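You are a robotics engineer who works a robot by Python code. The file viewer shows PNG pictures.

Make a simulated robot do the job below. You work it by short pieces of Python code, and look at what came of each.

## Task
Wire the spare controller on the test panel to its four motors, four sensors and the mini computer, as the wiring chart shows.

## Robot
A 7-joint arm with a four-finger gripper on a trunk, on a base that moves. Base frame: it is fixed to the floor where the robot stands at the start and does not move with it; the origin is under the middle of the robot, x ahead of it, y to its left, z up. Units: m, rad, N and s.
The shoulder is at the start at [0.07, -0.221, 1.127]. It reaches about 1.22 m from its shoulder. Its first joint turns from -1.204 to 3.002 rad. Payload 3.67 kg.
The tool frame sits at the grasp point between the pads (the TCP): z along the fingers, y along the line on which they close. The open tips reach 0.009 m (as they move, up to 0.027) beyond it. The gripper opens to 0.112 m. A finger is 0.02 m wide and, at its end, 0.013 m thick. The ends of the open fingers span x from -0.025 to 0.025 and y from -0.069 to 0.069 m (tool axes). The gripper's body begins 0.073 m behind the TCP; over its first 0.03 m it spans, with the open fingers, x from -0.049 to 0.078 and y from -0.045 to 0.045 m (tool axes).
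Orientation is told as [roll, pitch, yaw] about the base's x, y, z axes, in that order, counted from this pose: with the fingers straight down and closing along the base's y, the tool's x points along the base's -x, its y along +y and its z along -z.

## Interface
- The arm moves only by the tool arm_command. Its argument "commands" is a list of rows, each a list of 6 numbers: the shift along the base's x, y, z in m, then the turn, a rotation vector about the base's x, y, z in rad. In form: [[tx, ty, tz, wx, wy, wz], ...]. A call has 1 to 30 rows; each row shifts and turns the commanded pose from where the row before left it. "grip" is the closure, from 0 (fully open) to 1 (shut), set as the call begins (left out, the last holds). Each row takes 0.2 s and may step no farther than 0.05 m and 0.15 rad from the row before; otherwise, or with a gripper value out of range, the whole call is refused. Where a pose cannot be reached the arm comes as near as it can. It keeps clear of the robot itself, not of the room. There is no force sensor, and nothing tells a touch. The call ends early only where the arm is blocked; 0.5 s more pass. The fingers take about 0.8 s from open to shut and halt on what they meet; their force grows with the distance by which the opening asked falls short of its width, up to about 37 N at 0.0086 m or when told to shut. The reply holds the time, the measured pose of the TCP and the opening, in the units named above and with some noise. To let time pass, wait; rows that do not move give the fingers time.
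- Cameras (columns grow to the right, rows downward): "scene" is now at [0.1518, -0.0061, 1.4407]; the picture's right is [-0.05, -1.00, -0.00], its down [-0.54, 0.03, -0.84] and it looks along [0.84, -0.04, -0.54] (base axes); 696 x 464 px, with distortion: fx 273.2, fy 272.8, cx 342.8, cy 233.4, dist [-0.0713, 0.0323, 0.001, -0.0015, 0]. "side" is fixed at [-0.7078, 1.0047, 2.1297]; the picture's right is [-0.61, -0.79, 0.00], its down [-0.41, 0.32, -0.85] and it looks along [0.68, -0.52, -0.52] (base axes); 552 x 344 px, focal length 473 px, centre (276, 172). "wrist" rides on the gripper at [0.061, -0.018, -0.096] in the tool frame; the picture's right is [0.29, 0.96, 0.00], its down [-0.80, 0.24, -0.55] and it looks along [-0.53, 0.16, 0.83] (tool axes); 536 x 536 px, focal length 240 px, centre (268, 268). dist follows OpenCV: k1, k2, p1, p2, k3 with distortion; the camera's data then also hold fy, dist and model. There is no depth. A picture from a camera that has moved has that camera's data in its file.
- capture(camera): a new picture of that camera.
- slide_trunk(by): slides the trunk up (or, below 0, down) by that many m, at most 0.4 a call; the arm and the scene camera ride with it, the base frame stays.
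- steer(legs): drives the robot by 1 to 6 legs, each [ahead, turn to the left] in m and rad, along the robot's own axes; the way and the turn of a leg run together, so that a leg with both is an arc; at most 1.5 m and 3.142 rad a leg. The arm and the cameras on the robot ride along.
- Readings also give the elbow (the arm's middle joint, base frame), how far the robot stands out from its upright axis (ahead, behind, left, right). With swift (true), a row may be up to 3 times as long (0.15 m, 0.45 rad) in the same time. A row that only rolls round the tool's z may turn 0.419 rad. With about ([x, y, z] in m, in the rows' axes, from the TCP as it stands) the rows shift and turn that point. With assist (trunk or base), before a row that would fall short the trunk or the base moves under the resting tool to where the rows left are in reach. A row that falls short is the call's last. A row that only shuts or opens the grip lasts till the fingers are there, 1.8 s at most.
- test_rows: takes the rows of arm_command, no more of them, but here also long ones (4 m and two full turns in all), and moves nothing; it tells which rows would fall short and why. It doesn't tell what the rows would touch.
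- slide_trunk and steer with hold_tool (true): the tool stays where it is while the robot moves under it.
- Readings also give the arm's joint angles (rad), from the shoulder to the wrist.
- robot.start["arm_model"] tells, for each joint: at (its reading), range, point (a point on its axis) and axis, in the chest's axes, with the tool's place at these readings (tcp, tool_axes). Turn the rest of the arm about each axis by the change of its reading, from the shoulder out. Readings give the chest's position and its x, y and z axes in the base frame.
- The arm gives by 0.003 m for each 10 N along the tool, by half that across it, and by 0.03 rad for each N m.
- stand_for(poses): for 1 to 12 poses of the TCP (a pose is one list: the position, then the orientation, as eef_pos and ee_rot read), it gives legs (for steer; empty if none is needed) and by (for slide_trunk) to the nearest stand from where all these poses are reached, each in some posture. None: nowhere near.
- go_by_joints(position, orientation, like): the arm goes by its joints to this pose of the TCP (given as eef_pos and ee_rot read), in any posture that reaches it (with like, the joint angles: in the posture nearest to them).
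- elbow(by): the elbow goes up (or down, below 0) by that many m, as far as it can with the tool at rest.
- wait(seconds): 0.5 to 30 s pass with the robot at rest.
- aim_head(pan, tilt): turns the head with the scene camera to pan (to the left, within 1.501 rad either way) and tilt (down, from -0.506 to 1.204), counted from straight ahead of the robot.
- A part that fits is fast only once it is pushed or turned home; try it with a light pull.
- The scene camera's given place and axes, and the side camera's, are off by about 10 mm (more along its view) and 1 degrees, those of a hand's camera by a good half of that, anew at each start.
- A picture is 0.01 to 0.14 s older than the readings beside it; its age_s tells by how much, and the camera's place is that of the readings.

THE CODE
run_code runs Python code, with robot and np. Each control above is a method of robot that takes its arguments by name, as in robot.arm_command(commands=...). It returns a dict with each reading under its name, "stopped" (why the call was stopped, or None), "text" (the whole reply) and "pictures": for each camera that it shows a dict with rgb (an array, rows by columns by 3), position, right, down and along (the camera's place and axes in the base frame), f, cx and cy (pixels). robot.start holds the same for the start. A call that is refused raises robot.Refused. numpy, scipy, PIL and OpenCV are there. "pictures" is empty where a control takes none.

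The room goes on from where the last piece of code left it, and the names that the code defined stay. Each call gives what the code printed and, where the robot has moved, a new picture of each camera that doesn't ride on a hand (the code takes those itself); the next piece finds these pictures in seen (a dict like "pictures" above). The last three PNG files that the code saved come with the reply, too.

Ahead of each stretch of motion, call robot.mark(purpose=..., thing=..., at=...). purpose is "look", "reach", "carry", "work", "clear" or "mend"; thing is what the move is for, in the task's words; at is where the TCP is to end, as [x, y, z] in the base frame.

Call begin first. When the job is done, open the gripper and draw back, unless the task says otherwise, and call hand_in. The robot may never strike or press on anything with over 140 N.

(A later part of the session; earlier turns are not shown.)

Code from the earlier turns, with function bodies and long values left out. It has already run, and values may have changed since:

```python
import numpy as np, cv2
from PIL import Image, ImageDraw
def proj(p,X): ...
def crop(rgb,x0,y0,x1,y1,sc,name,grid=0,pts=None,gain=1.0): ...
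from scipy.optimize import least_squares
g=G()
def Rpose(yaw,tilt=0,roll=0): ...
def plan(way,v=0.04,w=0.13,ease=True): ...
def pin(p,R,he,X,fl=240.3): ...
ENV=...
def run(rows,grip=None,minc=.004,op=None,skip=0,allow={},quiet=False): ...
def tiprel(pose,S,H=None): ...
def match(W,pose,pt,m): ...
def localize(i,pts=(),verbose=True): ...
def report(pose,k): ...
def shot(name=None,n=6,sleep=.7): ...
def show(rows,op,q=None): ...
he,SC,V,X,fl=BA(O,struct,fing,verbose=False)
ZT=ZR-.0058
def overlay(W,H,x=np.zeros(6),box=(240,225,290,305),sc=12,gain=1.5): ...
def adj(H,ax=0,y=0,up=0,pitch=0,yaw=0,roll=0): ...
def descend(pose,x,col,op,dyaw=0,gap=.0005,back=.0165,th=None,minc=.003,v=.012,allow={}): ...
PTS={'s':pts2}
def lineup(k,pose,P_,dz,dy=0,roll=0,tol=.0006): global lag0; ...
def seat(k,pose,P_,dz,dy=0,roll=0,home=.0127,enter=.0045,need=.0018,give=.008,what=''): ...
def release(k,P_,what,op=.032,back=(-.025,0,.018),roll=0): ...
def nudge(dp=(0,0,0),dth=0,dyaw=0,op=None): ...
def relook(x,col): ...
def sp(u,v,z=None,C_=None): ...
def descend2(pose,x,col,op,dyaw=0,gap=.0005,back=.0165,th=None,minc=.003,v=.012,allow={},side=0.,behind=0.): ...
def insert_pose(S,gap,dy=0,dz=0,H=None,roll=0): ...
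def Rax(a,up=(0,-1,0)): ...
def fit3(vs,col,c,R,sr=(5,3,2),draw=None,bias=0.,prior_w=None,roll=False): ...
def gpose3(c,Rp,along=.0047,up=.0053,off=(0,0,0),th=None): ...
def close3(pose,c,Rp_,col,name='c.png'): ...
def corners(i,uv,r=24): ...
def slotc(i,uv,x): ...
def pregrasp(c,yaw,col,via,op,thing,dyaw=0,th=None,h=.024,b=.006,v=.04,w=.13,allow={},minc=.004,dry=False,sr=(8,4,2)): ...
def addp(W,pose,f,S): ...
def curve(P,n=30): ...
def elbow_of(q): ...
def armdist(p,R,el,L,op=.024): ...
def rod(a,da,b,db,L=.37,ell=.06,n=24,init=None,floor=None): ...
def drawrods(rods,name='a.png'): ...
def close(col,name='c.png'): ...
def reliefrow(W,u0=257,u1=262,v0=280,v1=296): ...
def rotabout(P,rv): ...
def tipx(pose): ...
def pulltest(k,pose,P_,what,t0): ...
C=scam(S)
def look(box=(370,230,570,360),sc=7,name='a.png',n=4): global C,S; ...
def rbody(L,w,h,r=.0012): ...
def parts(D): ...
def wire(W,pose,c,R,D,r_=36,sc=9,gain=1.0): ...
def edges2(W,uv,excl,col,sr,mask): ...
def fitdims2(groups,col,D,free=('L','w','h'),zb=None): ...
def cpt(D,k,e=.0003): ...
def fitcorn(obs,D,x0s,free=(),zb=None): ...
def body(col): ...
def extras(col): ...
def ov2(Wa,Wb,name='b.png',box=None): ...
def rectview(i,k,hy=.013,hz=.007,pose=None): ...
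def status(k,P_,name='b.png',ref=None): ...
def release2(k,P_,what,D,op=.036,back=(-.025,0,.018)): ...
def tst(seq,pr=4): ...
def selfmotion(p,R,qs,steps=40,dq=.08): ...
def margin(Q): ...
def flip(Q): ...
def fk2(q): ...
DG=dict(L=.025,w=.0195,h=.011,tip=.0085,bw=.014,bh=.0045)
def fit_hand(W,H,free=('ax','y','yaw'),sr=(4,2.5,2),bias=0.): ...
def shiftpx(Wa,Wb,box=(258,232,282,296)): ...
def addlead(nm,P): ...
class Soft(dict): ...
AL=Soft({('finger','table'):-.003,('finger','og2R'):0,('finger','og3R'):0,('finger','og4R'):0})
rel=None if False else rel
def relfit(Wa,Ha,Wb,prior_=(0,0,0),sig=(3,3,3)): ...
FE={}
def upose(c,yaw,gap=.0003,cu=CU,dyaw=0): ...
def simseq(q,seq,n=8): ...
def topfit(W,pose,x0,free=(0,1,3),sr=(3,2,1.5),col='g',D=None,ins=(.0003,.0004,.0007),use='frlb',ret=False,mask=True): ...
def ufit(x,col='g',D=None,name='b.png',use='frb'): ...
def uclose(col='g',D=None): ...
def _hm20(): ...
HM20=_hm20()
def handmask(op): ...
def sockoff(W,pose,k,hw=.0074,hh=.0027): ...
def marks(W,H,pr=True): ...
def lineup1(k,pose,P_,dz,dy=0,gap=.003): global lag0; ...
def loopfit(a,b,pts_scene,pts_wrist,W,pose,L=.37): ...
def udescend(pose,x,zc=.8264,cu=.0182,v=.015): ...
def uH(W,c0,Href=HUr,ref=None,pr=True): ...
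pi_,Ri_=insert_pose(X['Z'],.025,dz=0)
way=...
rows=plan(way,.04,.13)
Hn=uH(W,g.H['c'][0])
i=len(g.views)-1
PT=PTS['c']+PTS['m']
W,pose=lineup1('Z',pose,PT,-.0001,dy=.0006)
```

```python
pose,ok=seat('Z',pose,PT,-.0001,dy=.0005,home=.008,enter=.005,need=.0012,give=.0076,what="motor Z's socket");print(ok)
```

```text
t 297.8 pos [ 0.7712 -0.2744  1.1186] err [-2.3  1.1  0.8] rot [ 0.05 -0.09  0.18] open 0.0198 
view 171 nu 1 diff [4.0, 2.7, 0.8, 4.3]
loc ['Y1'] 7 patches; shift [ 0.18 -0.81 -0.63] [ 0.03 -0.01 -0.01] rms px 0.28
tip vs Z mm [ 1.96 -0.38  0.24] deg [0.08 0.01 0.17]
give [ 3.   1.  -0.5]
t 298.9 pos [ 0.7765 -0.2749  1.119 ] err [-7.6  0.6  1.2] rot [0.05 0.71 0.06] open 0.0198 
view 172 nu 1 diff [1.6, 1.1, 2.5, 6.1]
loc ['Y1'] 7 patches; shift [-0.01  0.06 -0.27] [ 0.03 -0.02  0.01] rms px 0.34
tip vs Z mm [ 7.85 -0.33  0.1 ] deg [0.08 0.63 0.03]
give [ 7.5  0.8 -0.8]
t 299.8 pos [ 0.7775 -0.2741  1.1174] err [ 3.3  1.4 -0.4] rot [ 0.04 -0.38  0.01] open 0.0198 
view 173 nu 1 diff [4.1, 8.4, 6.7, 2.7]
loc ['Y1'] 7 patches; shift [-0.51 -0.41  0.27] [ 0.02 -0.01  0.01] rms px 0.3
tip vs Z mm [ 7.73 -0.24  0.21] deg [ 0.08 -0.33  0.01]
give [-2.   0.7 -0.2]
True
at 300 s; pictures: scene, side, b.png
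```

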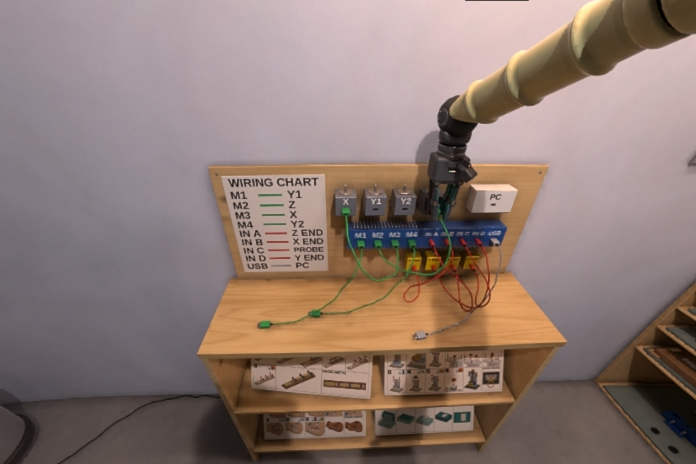

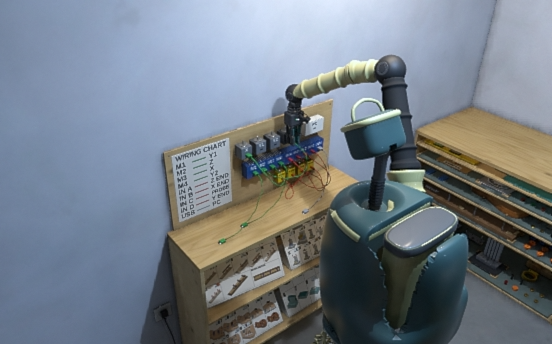

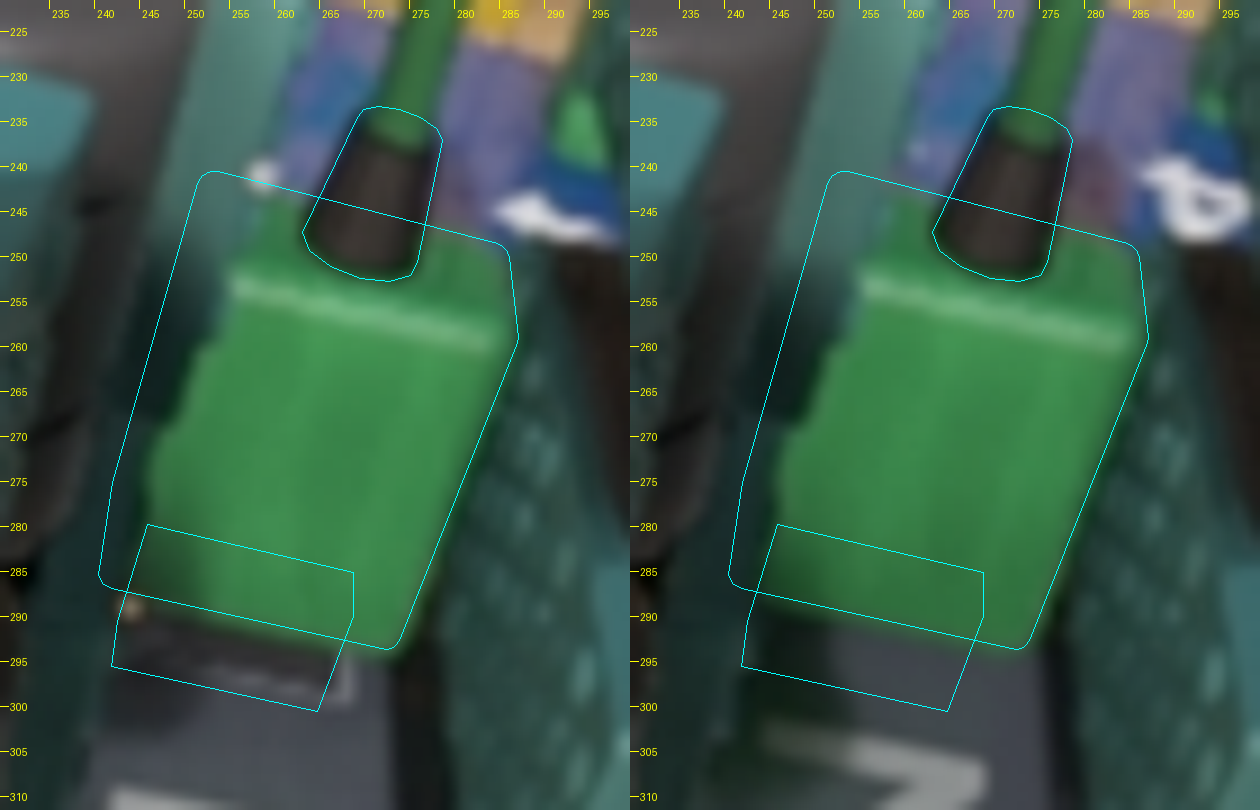

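```python
pose=release2('Z',PT,"motor Z's socket",DG,op=.032,back=(-.028,0,.026))
look((240,170,520,360),5,name='b.png');W=g.views[-1]
```

```text
t 301.4 pos [ 0.7476 -0.2761  1.1432] err [ 1.4 -0.6 -0.6] rot [ 0.16 -0.04  0.12] open 0.0322 
view 174 nu 1 diff [8.7, 7.1, 0.8, 5.2]
loc [] 4 patches; shift [-0.76 -0.02  0.21] [-0.02  0.01 -0.01] rms px 0.06
at 301 s; pictures: scene, side, a.png, c.png, b.png
```

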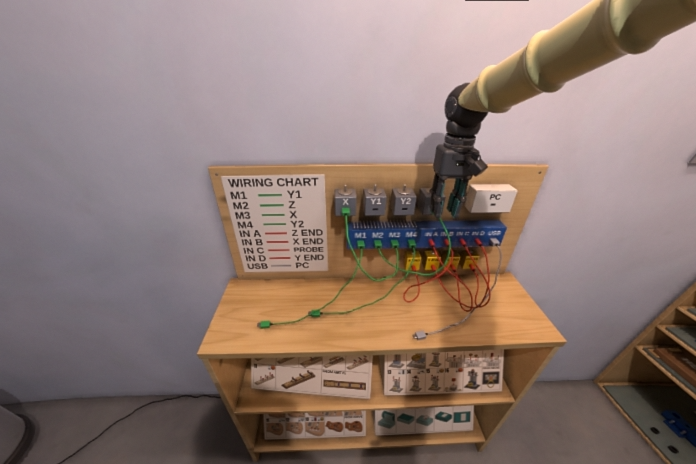

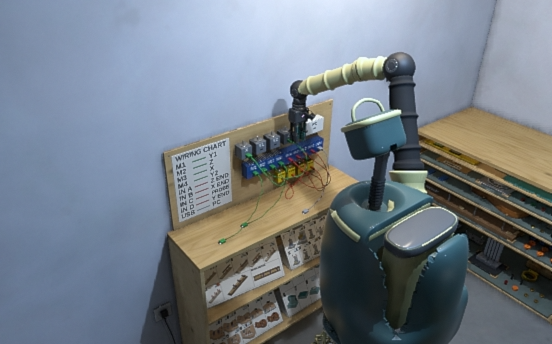

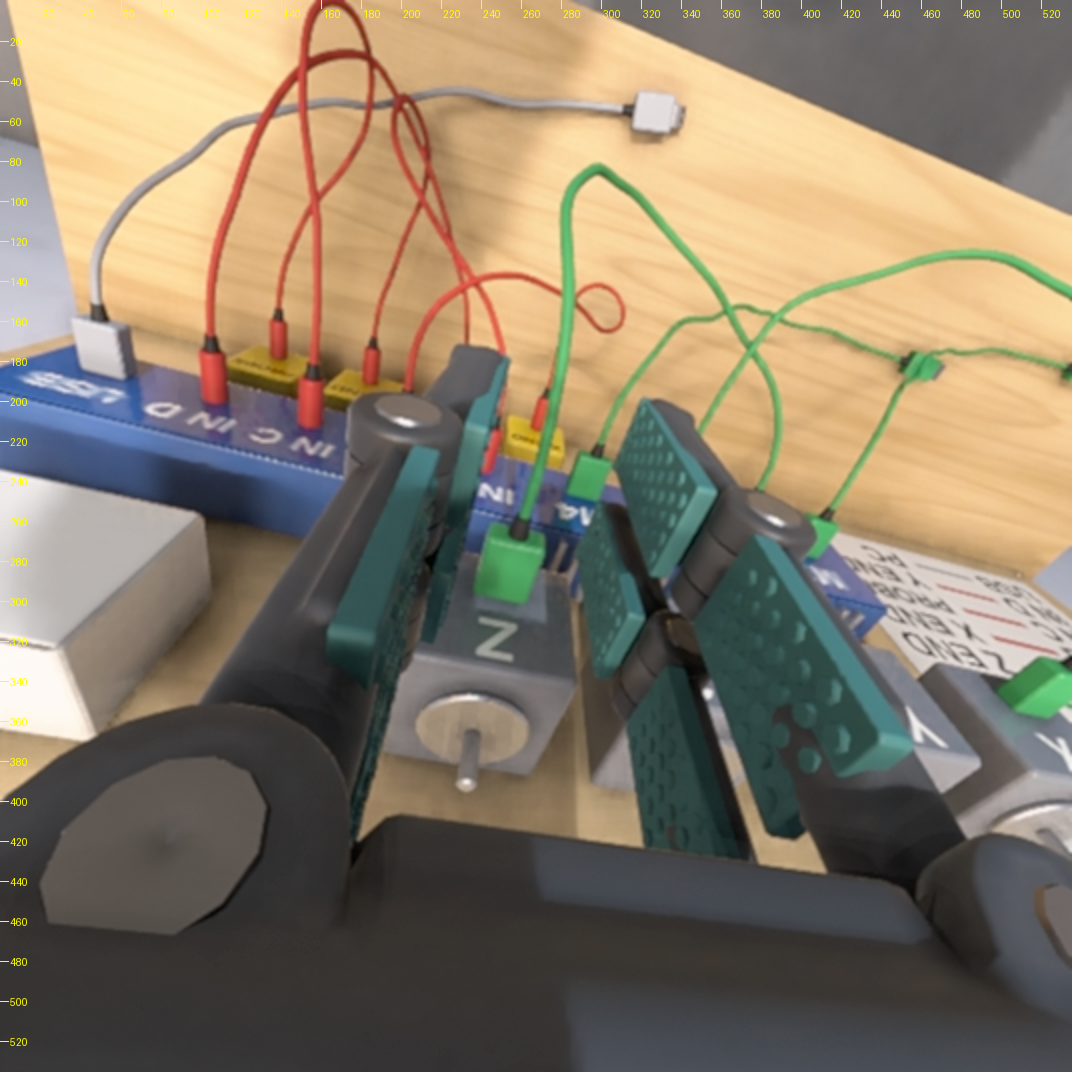

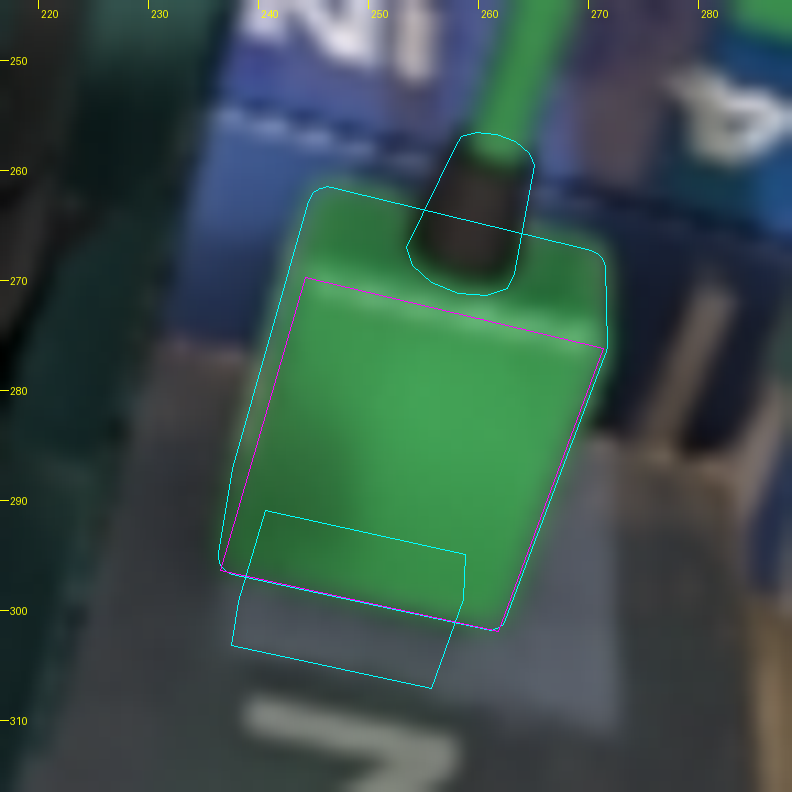

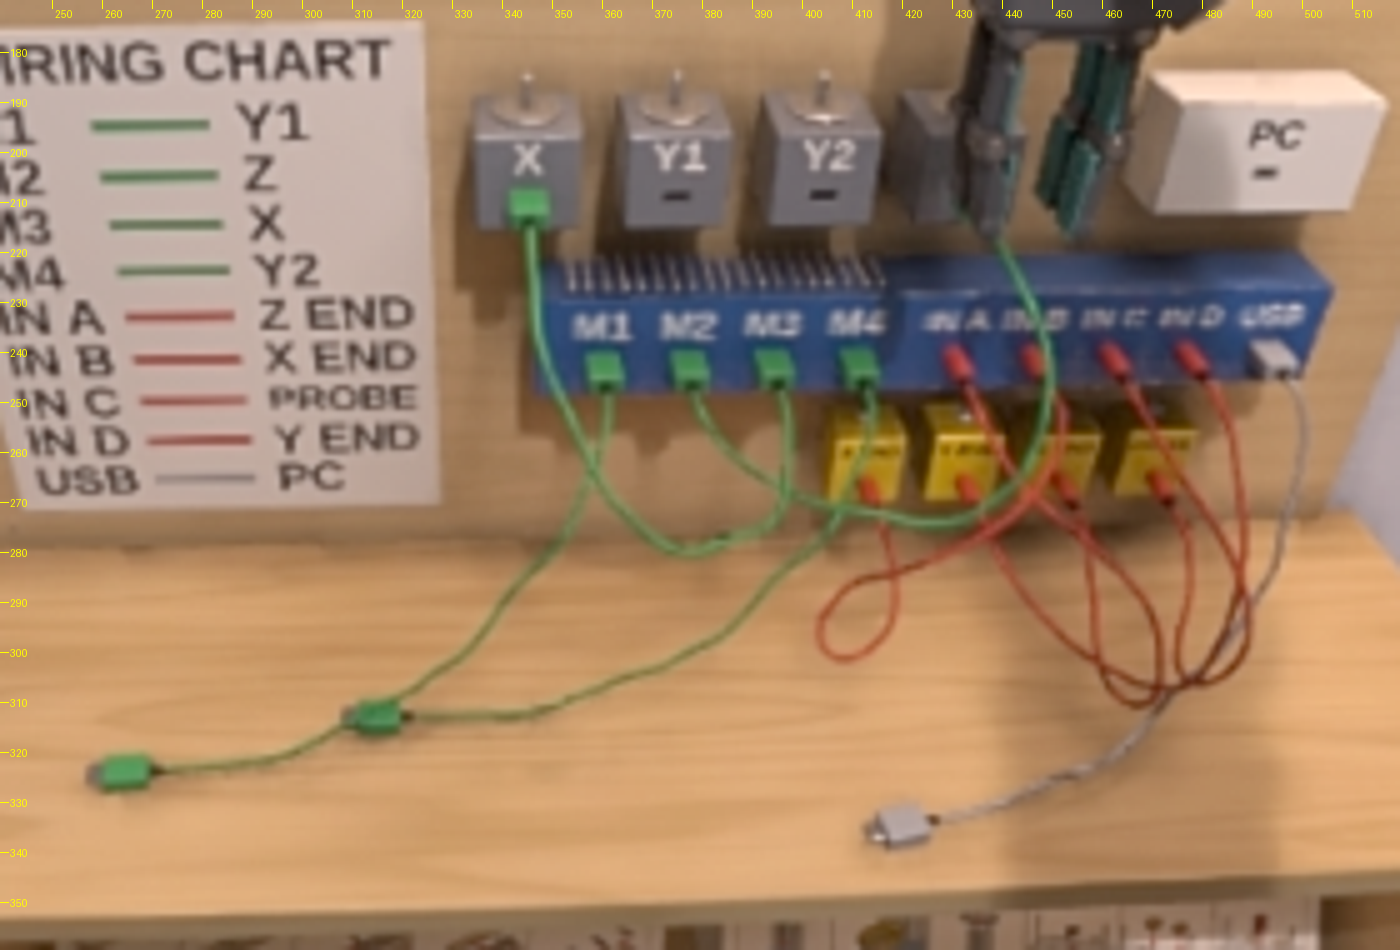

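```python
def curve3(W,pose,pw,ps):
    ps=curve(np.array(ps,float),200);out=[]
    cw=pose[0]+pose[1]@he[0];Rc=pose[1]@he[1]
    for u in pw:
        # depth along the wrist ray at which the point falls on the scene curve
        q=least_squares(lambda a:pin(*pose,he,(cw+Rc@np.r_[a,1]*.2)[None])[0]-u,[0,0]).x;d=Rc@np.r_[q,1]
        P=cw+np.outer(np.arange(.1,.45,.001),d);P=P[(P[:,2]>ZT)&(P[:,0]<.82)];uv=np.array(proj(C,P));e=np.linalg.norm(uv[:,None]-ps[None],axis=2).min(1);out.append(P[e.argmin()])
    return np.array(out)
Pl=curve3(W,pose,[(264,250),(277,195),(284,150),(284,105),(298,83),(325,105),(360,148),(385,195),(386,232)],[(439,217),(445,228),(449,243),(448,256),(443,266),(433,273),(422,274),(408,272),(396,268),(386,261),(379,250)]);print(Pl.round(3))
addlead('l2',curve(np.r_[[rel('Z')],Pl,[rel('M2')]],25))
x=np.r_[FE['g2L'][0]+[.0022,-.0005,0],FE['g2L'][1],0,0]
p1,R1=upose(x[:3],x[3])
way=[(np.array([.705,-.17,1.155]),Rpose(16,0)),(np.array([.678,.0,1.135]),Rpose(45,0)),(np.array([.673,.15,.98]),Rpose(80,0)),(p1+[0,0,.03],R1)]
rows=plan(way,.048,.14);q0=np.array(g.last['joint angles']);show(rows,.032,q0)
robot.mark(purpose='reach',thing="free plug of M1's green lead (for motor Y1)",at=p1.tolist())
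r=run(rows,grip=1-.028/.112,allow=AL)
W,pose,x=ufit(x,use='frl');crop(W['rgb'],0,0,536,536,2,'a.png',20,gain=1.2)
```

```text
[[ 0.769 -0.274  1.095]
 [ 0.797 -0.249  0.875]
 [ 0.71  -0.279  1.084]
 [ 0.69  -0.285  1.061]
 [ 0.674 -0.276  1.007]
 [ 0.686 -0.269  1.098]
 [ 0.702 -0.195  0.964]
 [ 0.736 -0.148  0.97 ]
 [ 0.772 -0.13   0.982]]
16 every row is in reach [(('finger', 'plugZ'), 17, 1), (('finger', 'og2L'), 19, 16), (('finger', 'l3_18'), 19, 8)]
[[ 2.71  0.31  0.24  1.72 -0.43 -1.09  0.25  0.  ]
 [ 2.72  0.26  0.42  1.8  -0.44 -1.07  0.13  0.  ]
 [ 2.64  0.17  0.6   1.79 -0.47 -1.06 -0.02  0.  ]
 [ 2.5   0.06  0.72  1.74 -0.54 -0.99 -0.2   0.  ]
 [ 2.33 -0.05  0.76  1.71 -0.67 -0.88 -0.38  0.  ]
 [ 2.18 -0.12  0.73  1.67 -0.77 -0.78 -0.49  0.  ]]
clear [('finger/plugZ', 16.7, 1), ('finger/og2L', 19.2, 16), ('finger/l3_18', 19.3, 8)] rows 16
t 305.2 pos [0.6776 0.1782 0.8566] err [ 2.1 -0.8 -0.5] rot [ 0.   -0.06  0.18] open 0.028 ('q', [2.173, -0.113, 0.726, 1.663, -0.784, -0.784, -0.489], 'el', [0.5086, -0.1403, 1.4003], 'ch', [0.0, 0.0007, 1.1309])
view 175 nu 1 diff [6.0, 0.9, 1.4, 14.4]
topfit [0.6734 0.1976 0.8062] [94.5  0.   0. ] {'f': (11, -0.1), 'r': (11, -0.01), 'l': (11, 0.01)}
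centre in tool [-18.65   1.52  50.98] dyaw 0.4 tilt 0.13 cmd z 0.8571 est z 0.8572
at 305 s; pictures: scene, side, b.png, a.png
```

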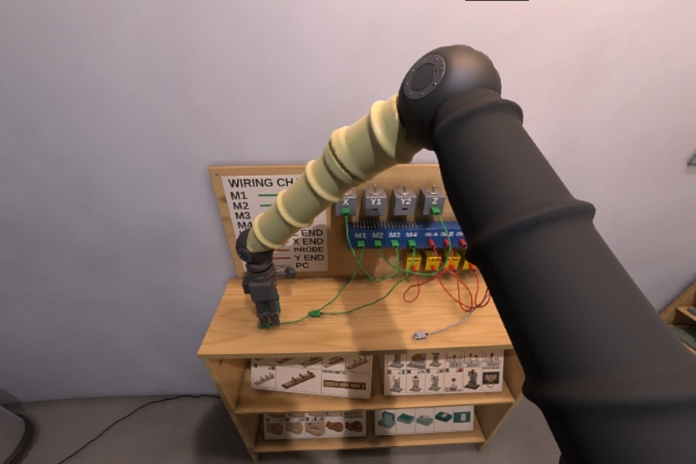

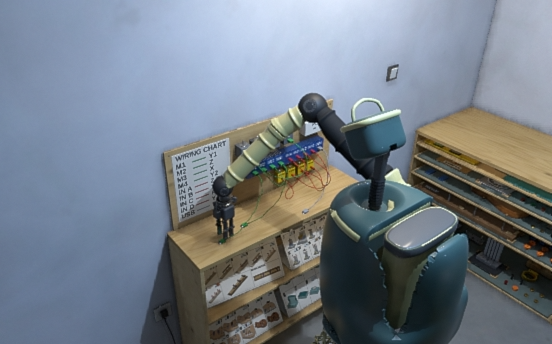

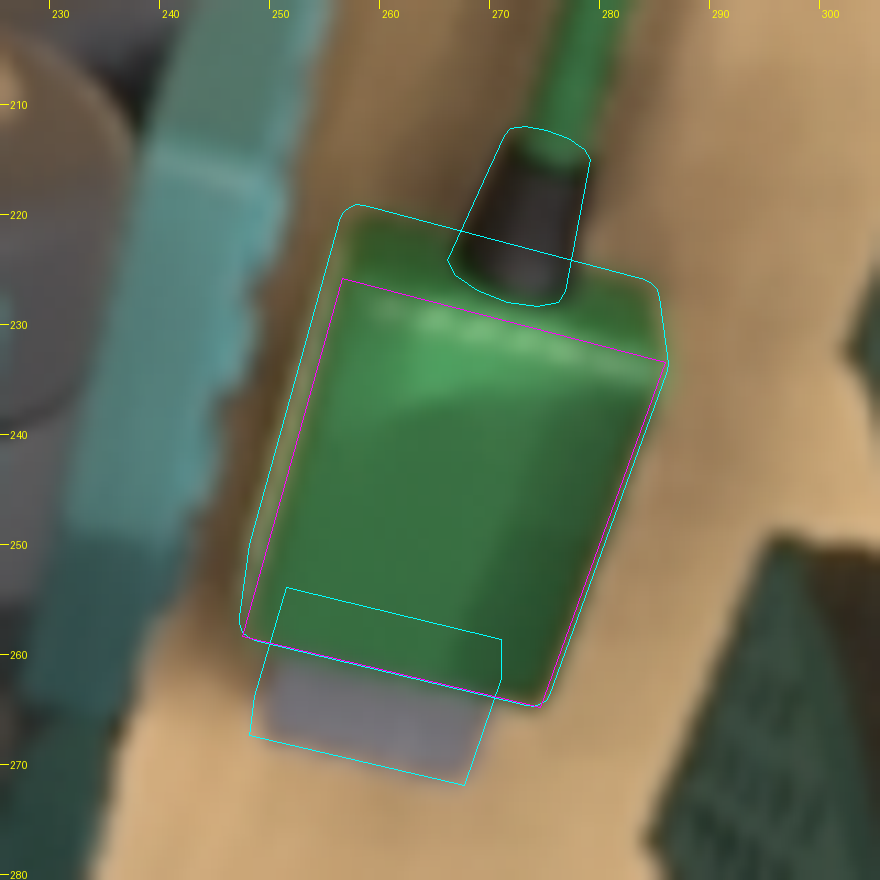

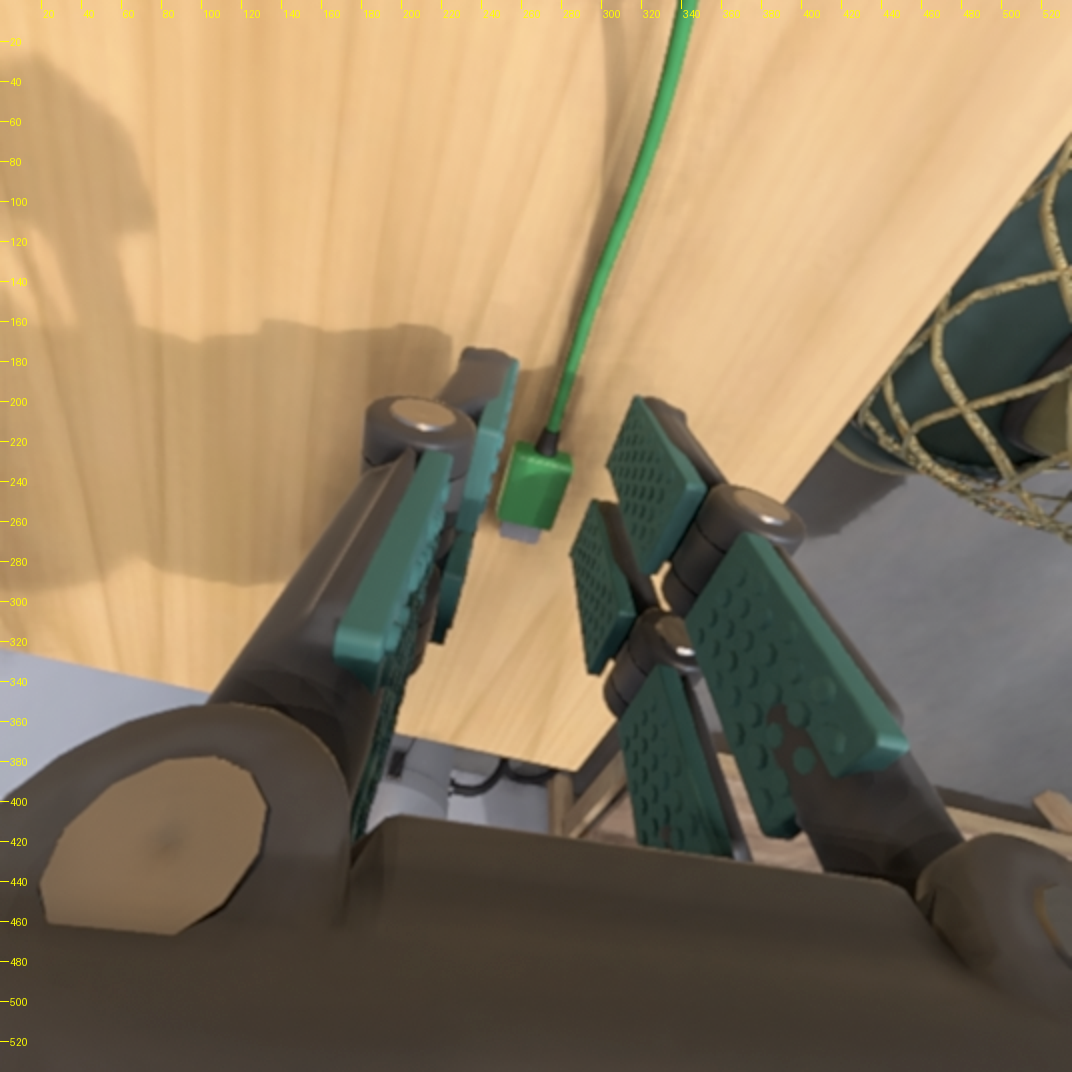

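```python
addlead('l2',curve(np.r_[[rel('Z')],[[.74,-.276,1.095]],Pl[[2,3,4]],[[.68,-.24,.972]],Pl[[6,7]],[rel('M2')]],25))
del ENV['og2L']
r=udescend(pose,x)
W,pose,x=ufit(x,use='frl')
c=pose[1].T@(x[:3]-pose[0])
if -.0205<c[0]<-.0168 and abs(c[1])<.003 and abs(c[2]-.0212)<.0015:
    uclose();g.H=uH(g.ref,g.H['c'][0]+.0003)
```

```text
clear [('finger/table', -0.5, 4), ('finger/cab', 20.1, 4), ('knuckle/table', 39.5, 4)] rows 4
t 306.3 pos [0.6747 0.1794 0.8274] err [ 0.6 -0.1  1. ] rot [ 0.16 -0.06 -0.24] open 0.028 ('q', [2.142, -0.138, 0.698, 1.658, -0.796, -0.742, -0.476], 'el', [0.5173, -0.1252, 1.3826], 'ch', [-0.0002, 0.0008, 1.1309])
view 176 nu 1 diff [1.6, 0.9, 2.0, 4.1]
topfit [0.6731 0.1976 0.8062] [93.8  0.   0. ] {'f': (11, 0.01), 'r': (11, -0.3), 'l': (11, -0.7)}
centre in tool [-18.02  -0.27  21.2 ] dyaw -0.3 tilt 0.07 cmd z 0.8264 est z 0.8274
t 306.8 pos [0.6748 0.1792 0.8273] err [ 0.7 -0.3  0.9] rot [ 0.16 -0.06 -0.24] open 0.0204 
view 177 nu 1 diff [9.2, 7.5, 9.6, 4.6]
[-18.01852583   0.          21.19662249] [[-1.     0.    -0.001]
 [ 0.     1.     0.   ]
 [ 0.001  0.    -1.   ]]
H c [-18.17   0.    21.2 ] vs ref {'front': -0.3, 'hl': 0.2, 'relief': 0.0, 'tip': -0.45}
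at 307 s; pictures: scene, side, b.png, c.png
```

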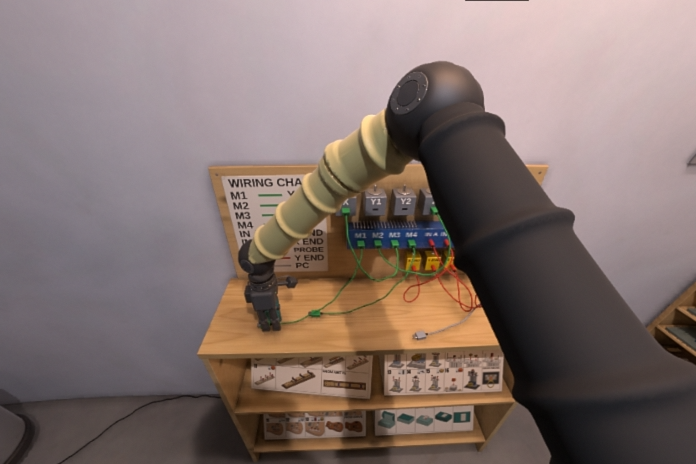

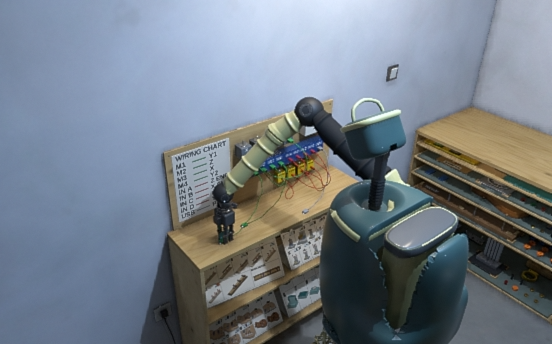

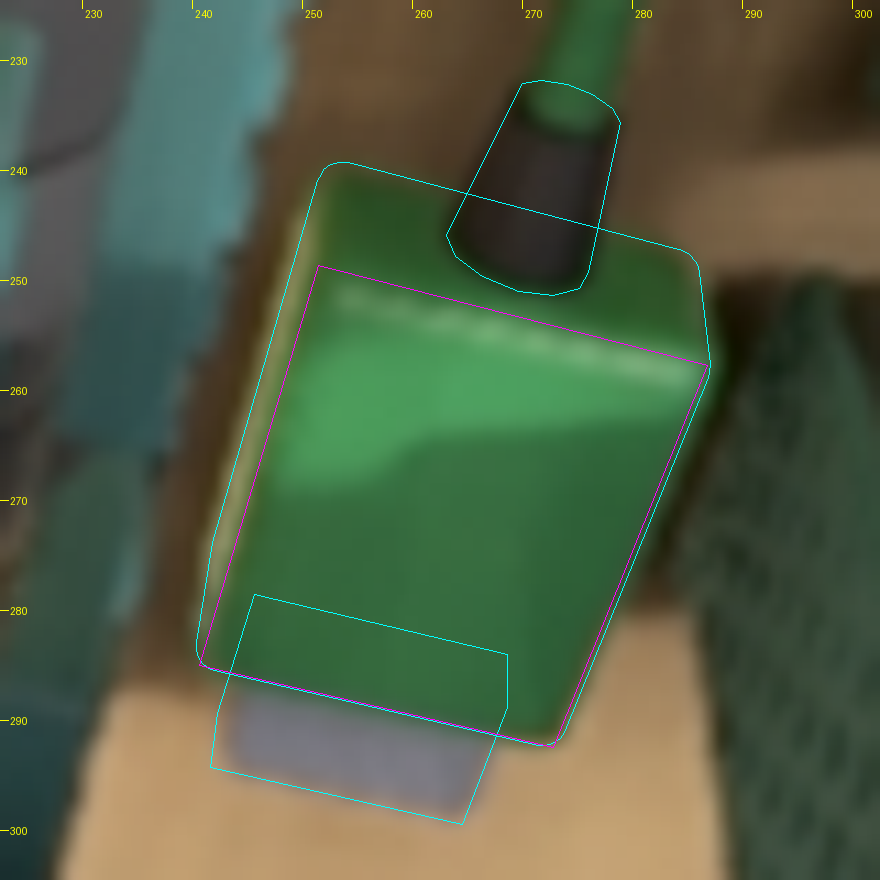

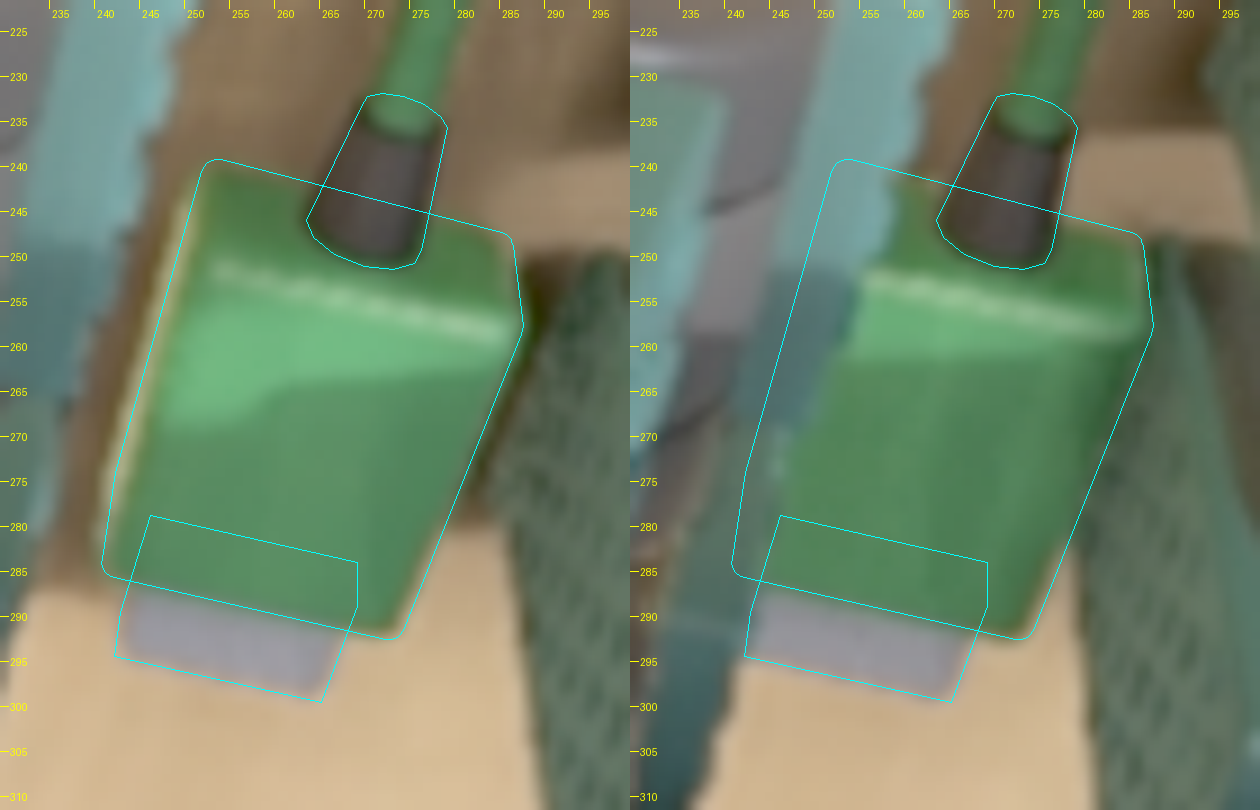

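```python
for k in [k for k in ENV if k.startswith('l1')]: del ENV[k]
pi_,Ri_=insert_pose(X['Y1'],.025,dz=0);print(pi_)
way=[(g.p+[-.003,-.006,.04],g.R),(np.array([.635,.06,.975]),Rpose(62,0)),(np.array([.62,-.06,1.085]),Rpose(26,0)),(np.array([.685,-.112,1.118]),Rpose(4,0)),(pi_,Ri_)]
rows=plan(way,.04,.13);show(rows,.02)
robot.mark(purpose='carry',thing="plug of M1's green lead to motor Y1",at=pi_.tolist())
r=run(rows,allow=AL,minc=.002)
PT=PTS['c']+PTS['m']
W=shot('a.png');i=len(g.views)-1;pose=localize(i,PT);Hn=uH(W,g.H['c'][0]);report(pose,'Y1');ov2(g.ref,W,'b.png');sockoff(W,pose,'Y1')
Image.fromarray(np.hstack([rectview(i,'Y1'),rectview(158,'X')])).save('c.png')
```

```text
[ 0.74466419 -0.11456997  1.11797807]
16 every row is in reach [(('finger', 'table'), 6, 1), (('finger', 'l3_15'), 8, 10), (('knuckle', 'l3_15'), 9, 10)]
clear [('finger/table', 5.9, 1), ('finger/l3_15', 8.5, 10), ('knuckle/l3_15', 9.2, 10)] rows 16
t 310.6 pos [ 0.7441 -0.1153  1.1195] err [-0.6 -0.7  1.5] rot [ 0.11 -0.04  0.14] open 0.0203 ('q', [2.641, 0.113, 0.321, 1.703, -0.295, -1.002, 0.398], 'el', [0.3504, -0.2683, 1.5688], 'ch', [-0.0004, 0.0004, 1.1304])
view 178 nu 1 diff [10.5, 9.4, 11.9, 7.3]
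loc ['Y2'] 7 patches; shift [-0.44  0.08 -0.45] [ 0.02 -0.02 -0.01] rms px 0.11
H c [-18.07   0.    21.2 ] vs ref {'front': 0.0, 'hl': 0.2, 'relief': 0.0, 'tip': -0.85}
tip vs Y1 mm [-25.17  -0.47   0.61] deg [ 0.06 -0.02  0.1 ]
Y1 offset y,z mm [ 0.08 -0.03] size 14.25 4.55
at 311 s; pictures: scene, side, a.png, b.png, c.png
```

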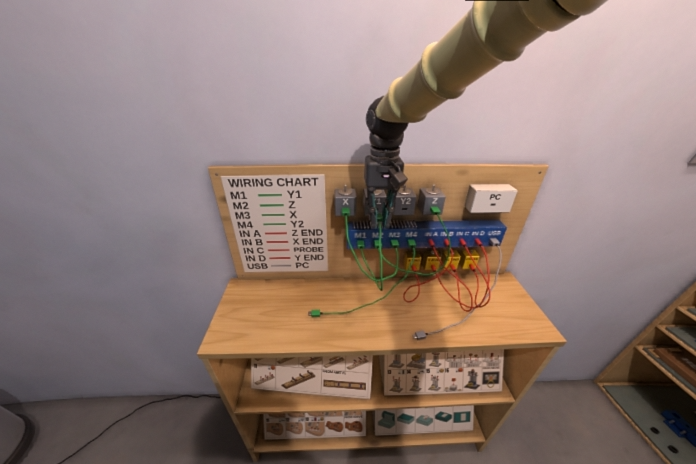

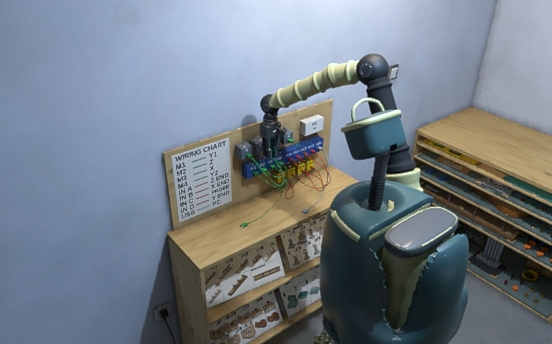

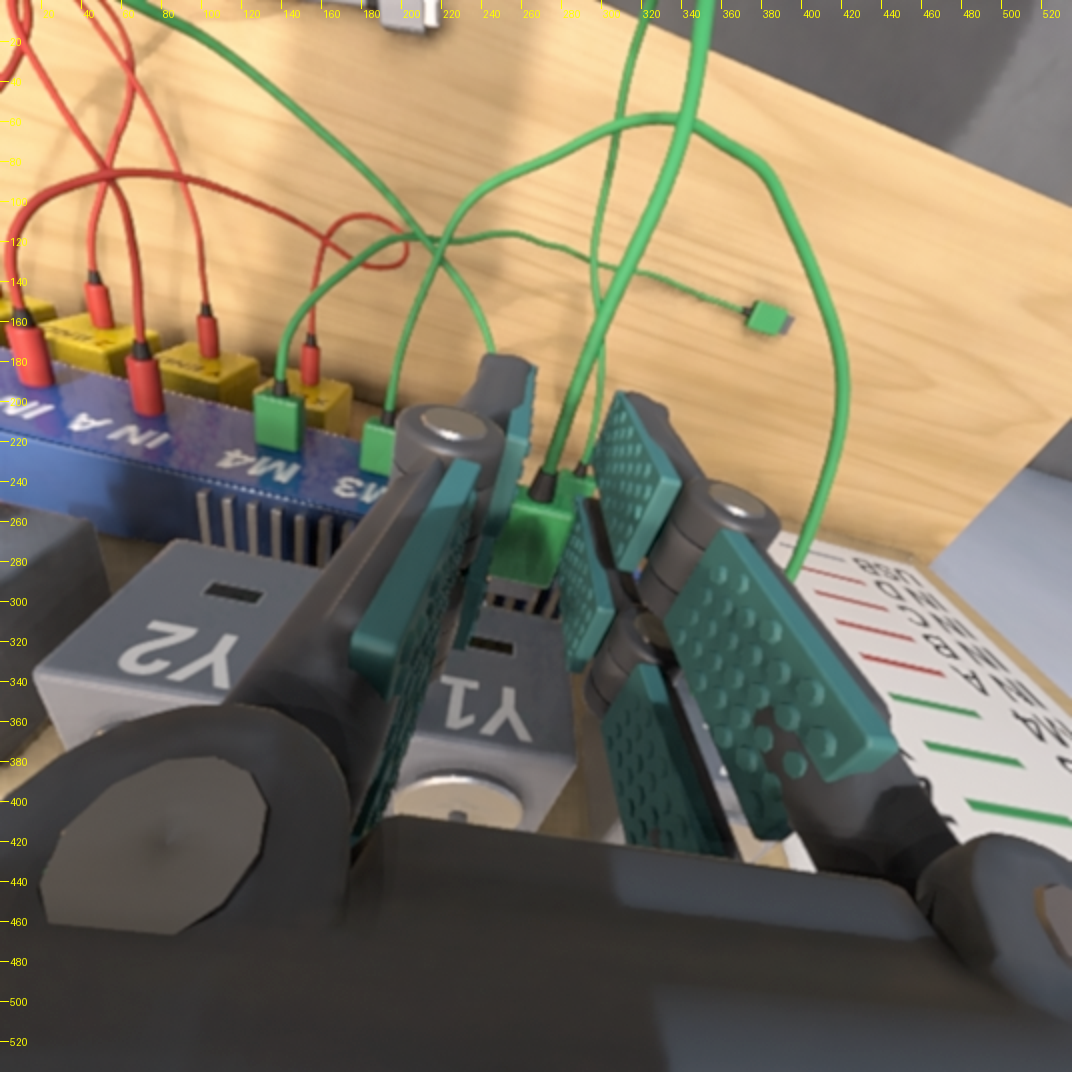

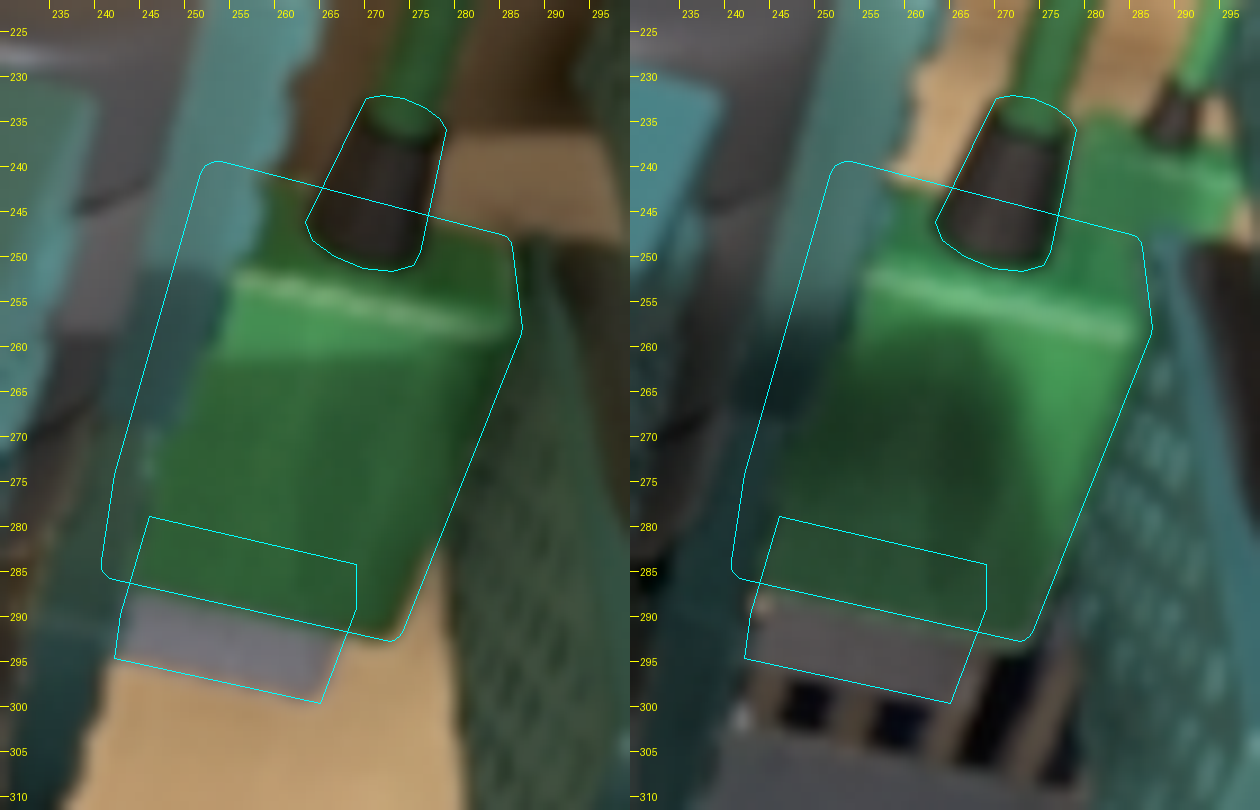

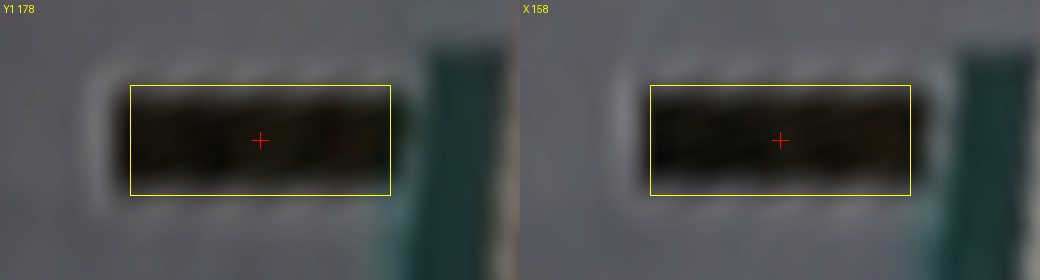

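```python
g.H=Hn
robot.mark(purpose='carry',thing="plug of M1's green lead to motor Y1",at=insert_pose(X['Y1'],.003)[0].tolist())
W,pose=lineup1('Y1',pose,PT,0.,dy=.0001)
t=tiprel(pose,X['Y1'])[0]
if abs(t[1])<.002 and abs(t[2])<.002:
    pose,ok=seat('Y1',pose,PT,0.,dy=.0001,home=.008,enter=.005,need=.0012,give=.0078,what="motor Y1's socket");print(ok)
```

```text
t 311.7 pos [ 0.7668 -0.1153  1.1177] err [-0.1 -1.3  0.3] rot [0.16 0.06 0.21] open 0.0203 
view 179 nu 1 diff [2.7, 7.0, 3.7, 5.7]
loc ['Y2'] 8 patches; shift [-0.26 -0.29 -0.46] [-0.   -0.05 -0.02] rms px 0.15
tip vs Y1 mm [-3.74 -0.42 -0.64] deg [ 0.06 -0.02  0.11]
t 312.8 pos [ 0.7731 -0.1152  1.1194] err [-2.6 -1.7  1.4] rot [-0.02  0.35  0.1 ] open 0.0203 
view 180 nu 1 diff [1.6, 6.0, 0.9, 1.5]
loc ['Y2'] 7 patches; shift [-0.86 -0.28 -1.58] [-0.01 -0.04 -0.01] rms px 0.13
tip vs Y1 mm [ 2.04 -0.07 -0.24] deg [-0.04  0.3   0.01]
give [2.8 0.1 0. ]
t 313.7 pos [ 0.7791 -0.1154  1.1178] err [-7.4 -1.8 -0.2] rot [-0.13  0.81 -0.02] open 0.0201 
view 181 nu 1 diff [3.3, 4.9, 13.2, 3.9]
loc [] 7 patches; shift [-0.84 -0.56  0.18] [-0.03 -0.08 -0.01] rms px 0.13
tip vs Y1 mm [ 7.77 -0.02 -0.31] deg [-0.15  0.62 -0.09]
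give [ 7.8 -0.1 -0.1]
t 314.7 pos [ 0.7776 -0.1138  1.1193] err [ 1.4 -0.3  1.3] rot [ 0.04 -0.34  0.04] open 0.0201 
view 182 nu 1 diff [1.7, 3.6, 1.7, 0.9]
loc ['Y2'] 7 patches; shift [-0.22 -0.87 -1.18] [-0.02 -0.06  0.  ] rms px 0.08
tip vs Y1 mm [ 7.62  0.16 -0.02] deg [-0.08 -0.46 -0.03]
give [-2.  -0.2  0.3]
True
at 315 s; pictures: scene, side, b.png
```

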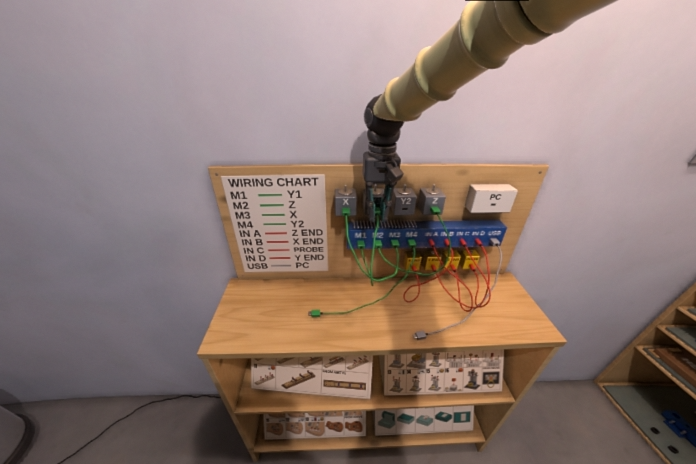

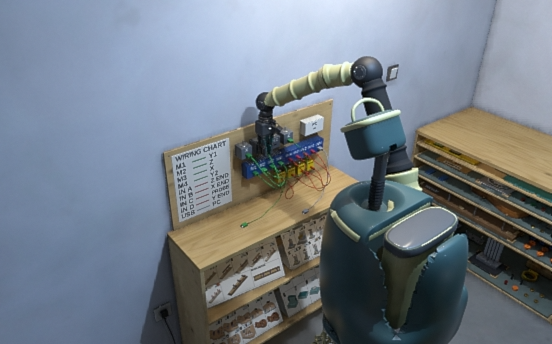

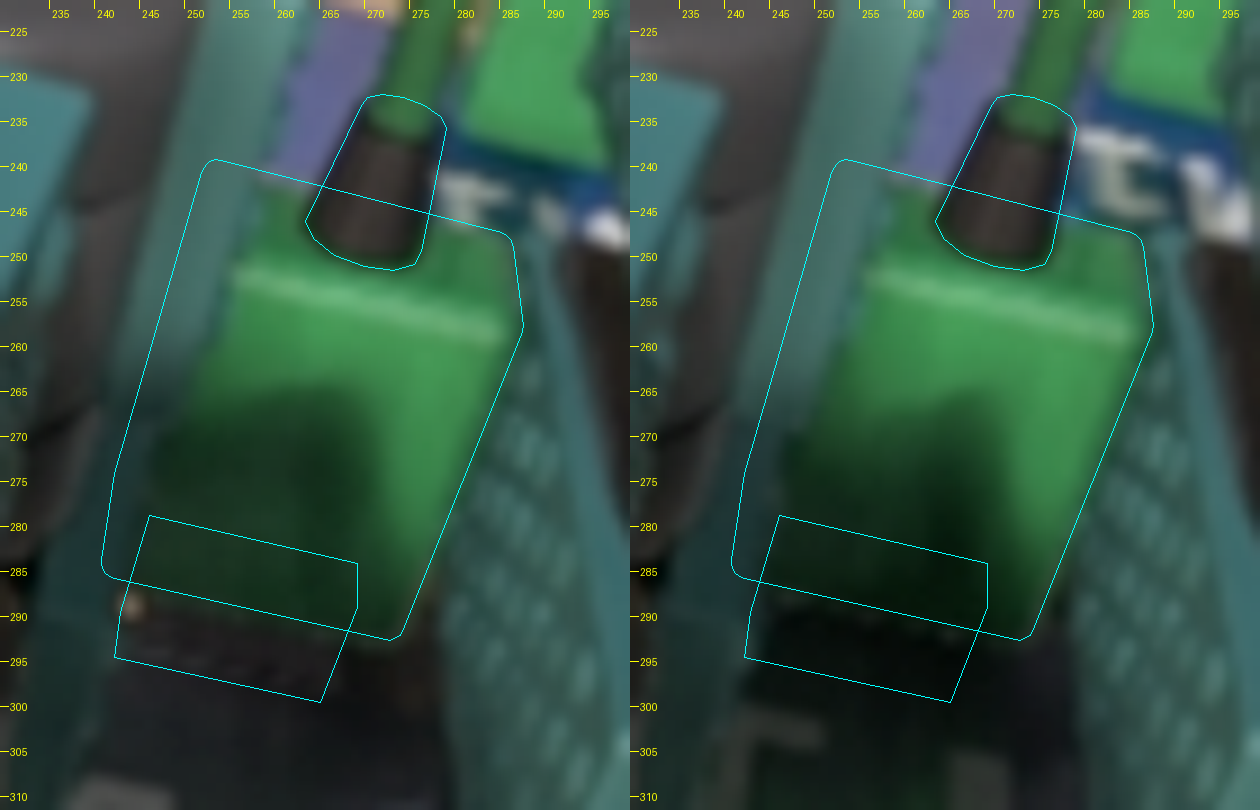

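```python
pose=release2('Y1',PT,"motor Y1's socket",DG,op=.032,back=(-.028,0,.026))
look((240,170,520,360),5,name='b.png');W=g.views[-1]
```

```text
t 316.3 pos [ 0.7497 -0.1136  1.1448] err [ 1.5 -0.1  0.8] rot [0.1  0.01 0.1 ] open 0.032 
view 183 nu 1 diff [3.9, 7.1, 2.2, 6.9]
loc [] 5 patches; shift [-0.74 -0.17 -0.57] [-0.01 -0.01  0.02] rms px 0.09
at 316 s; pictures: scene, side, a.png, c.png, b.png
```

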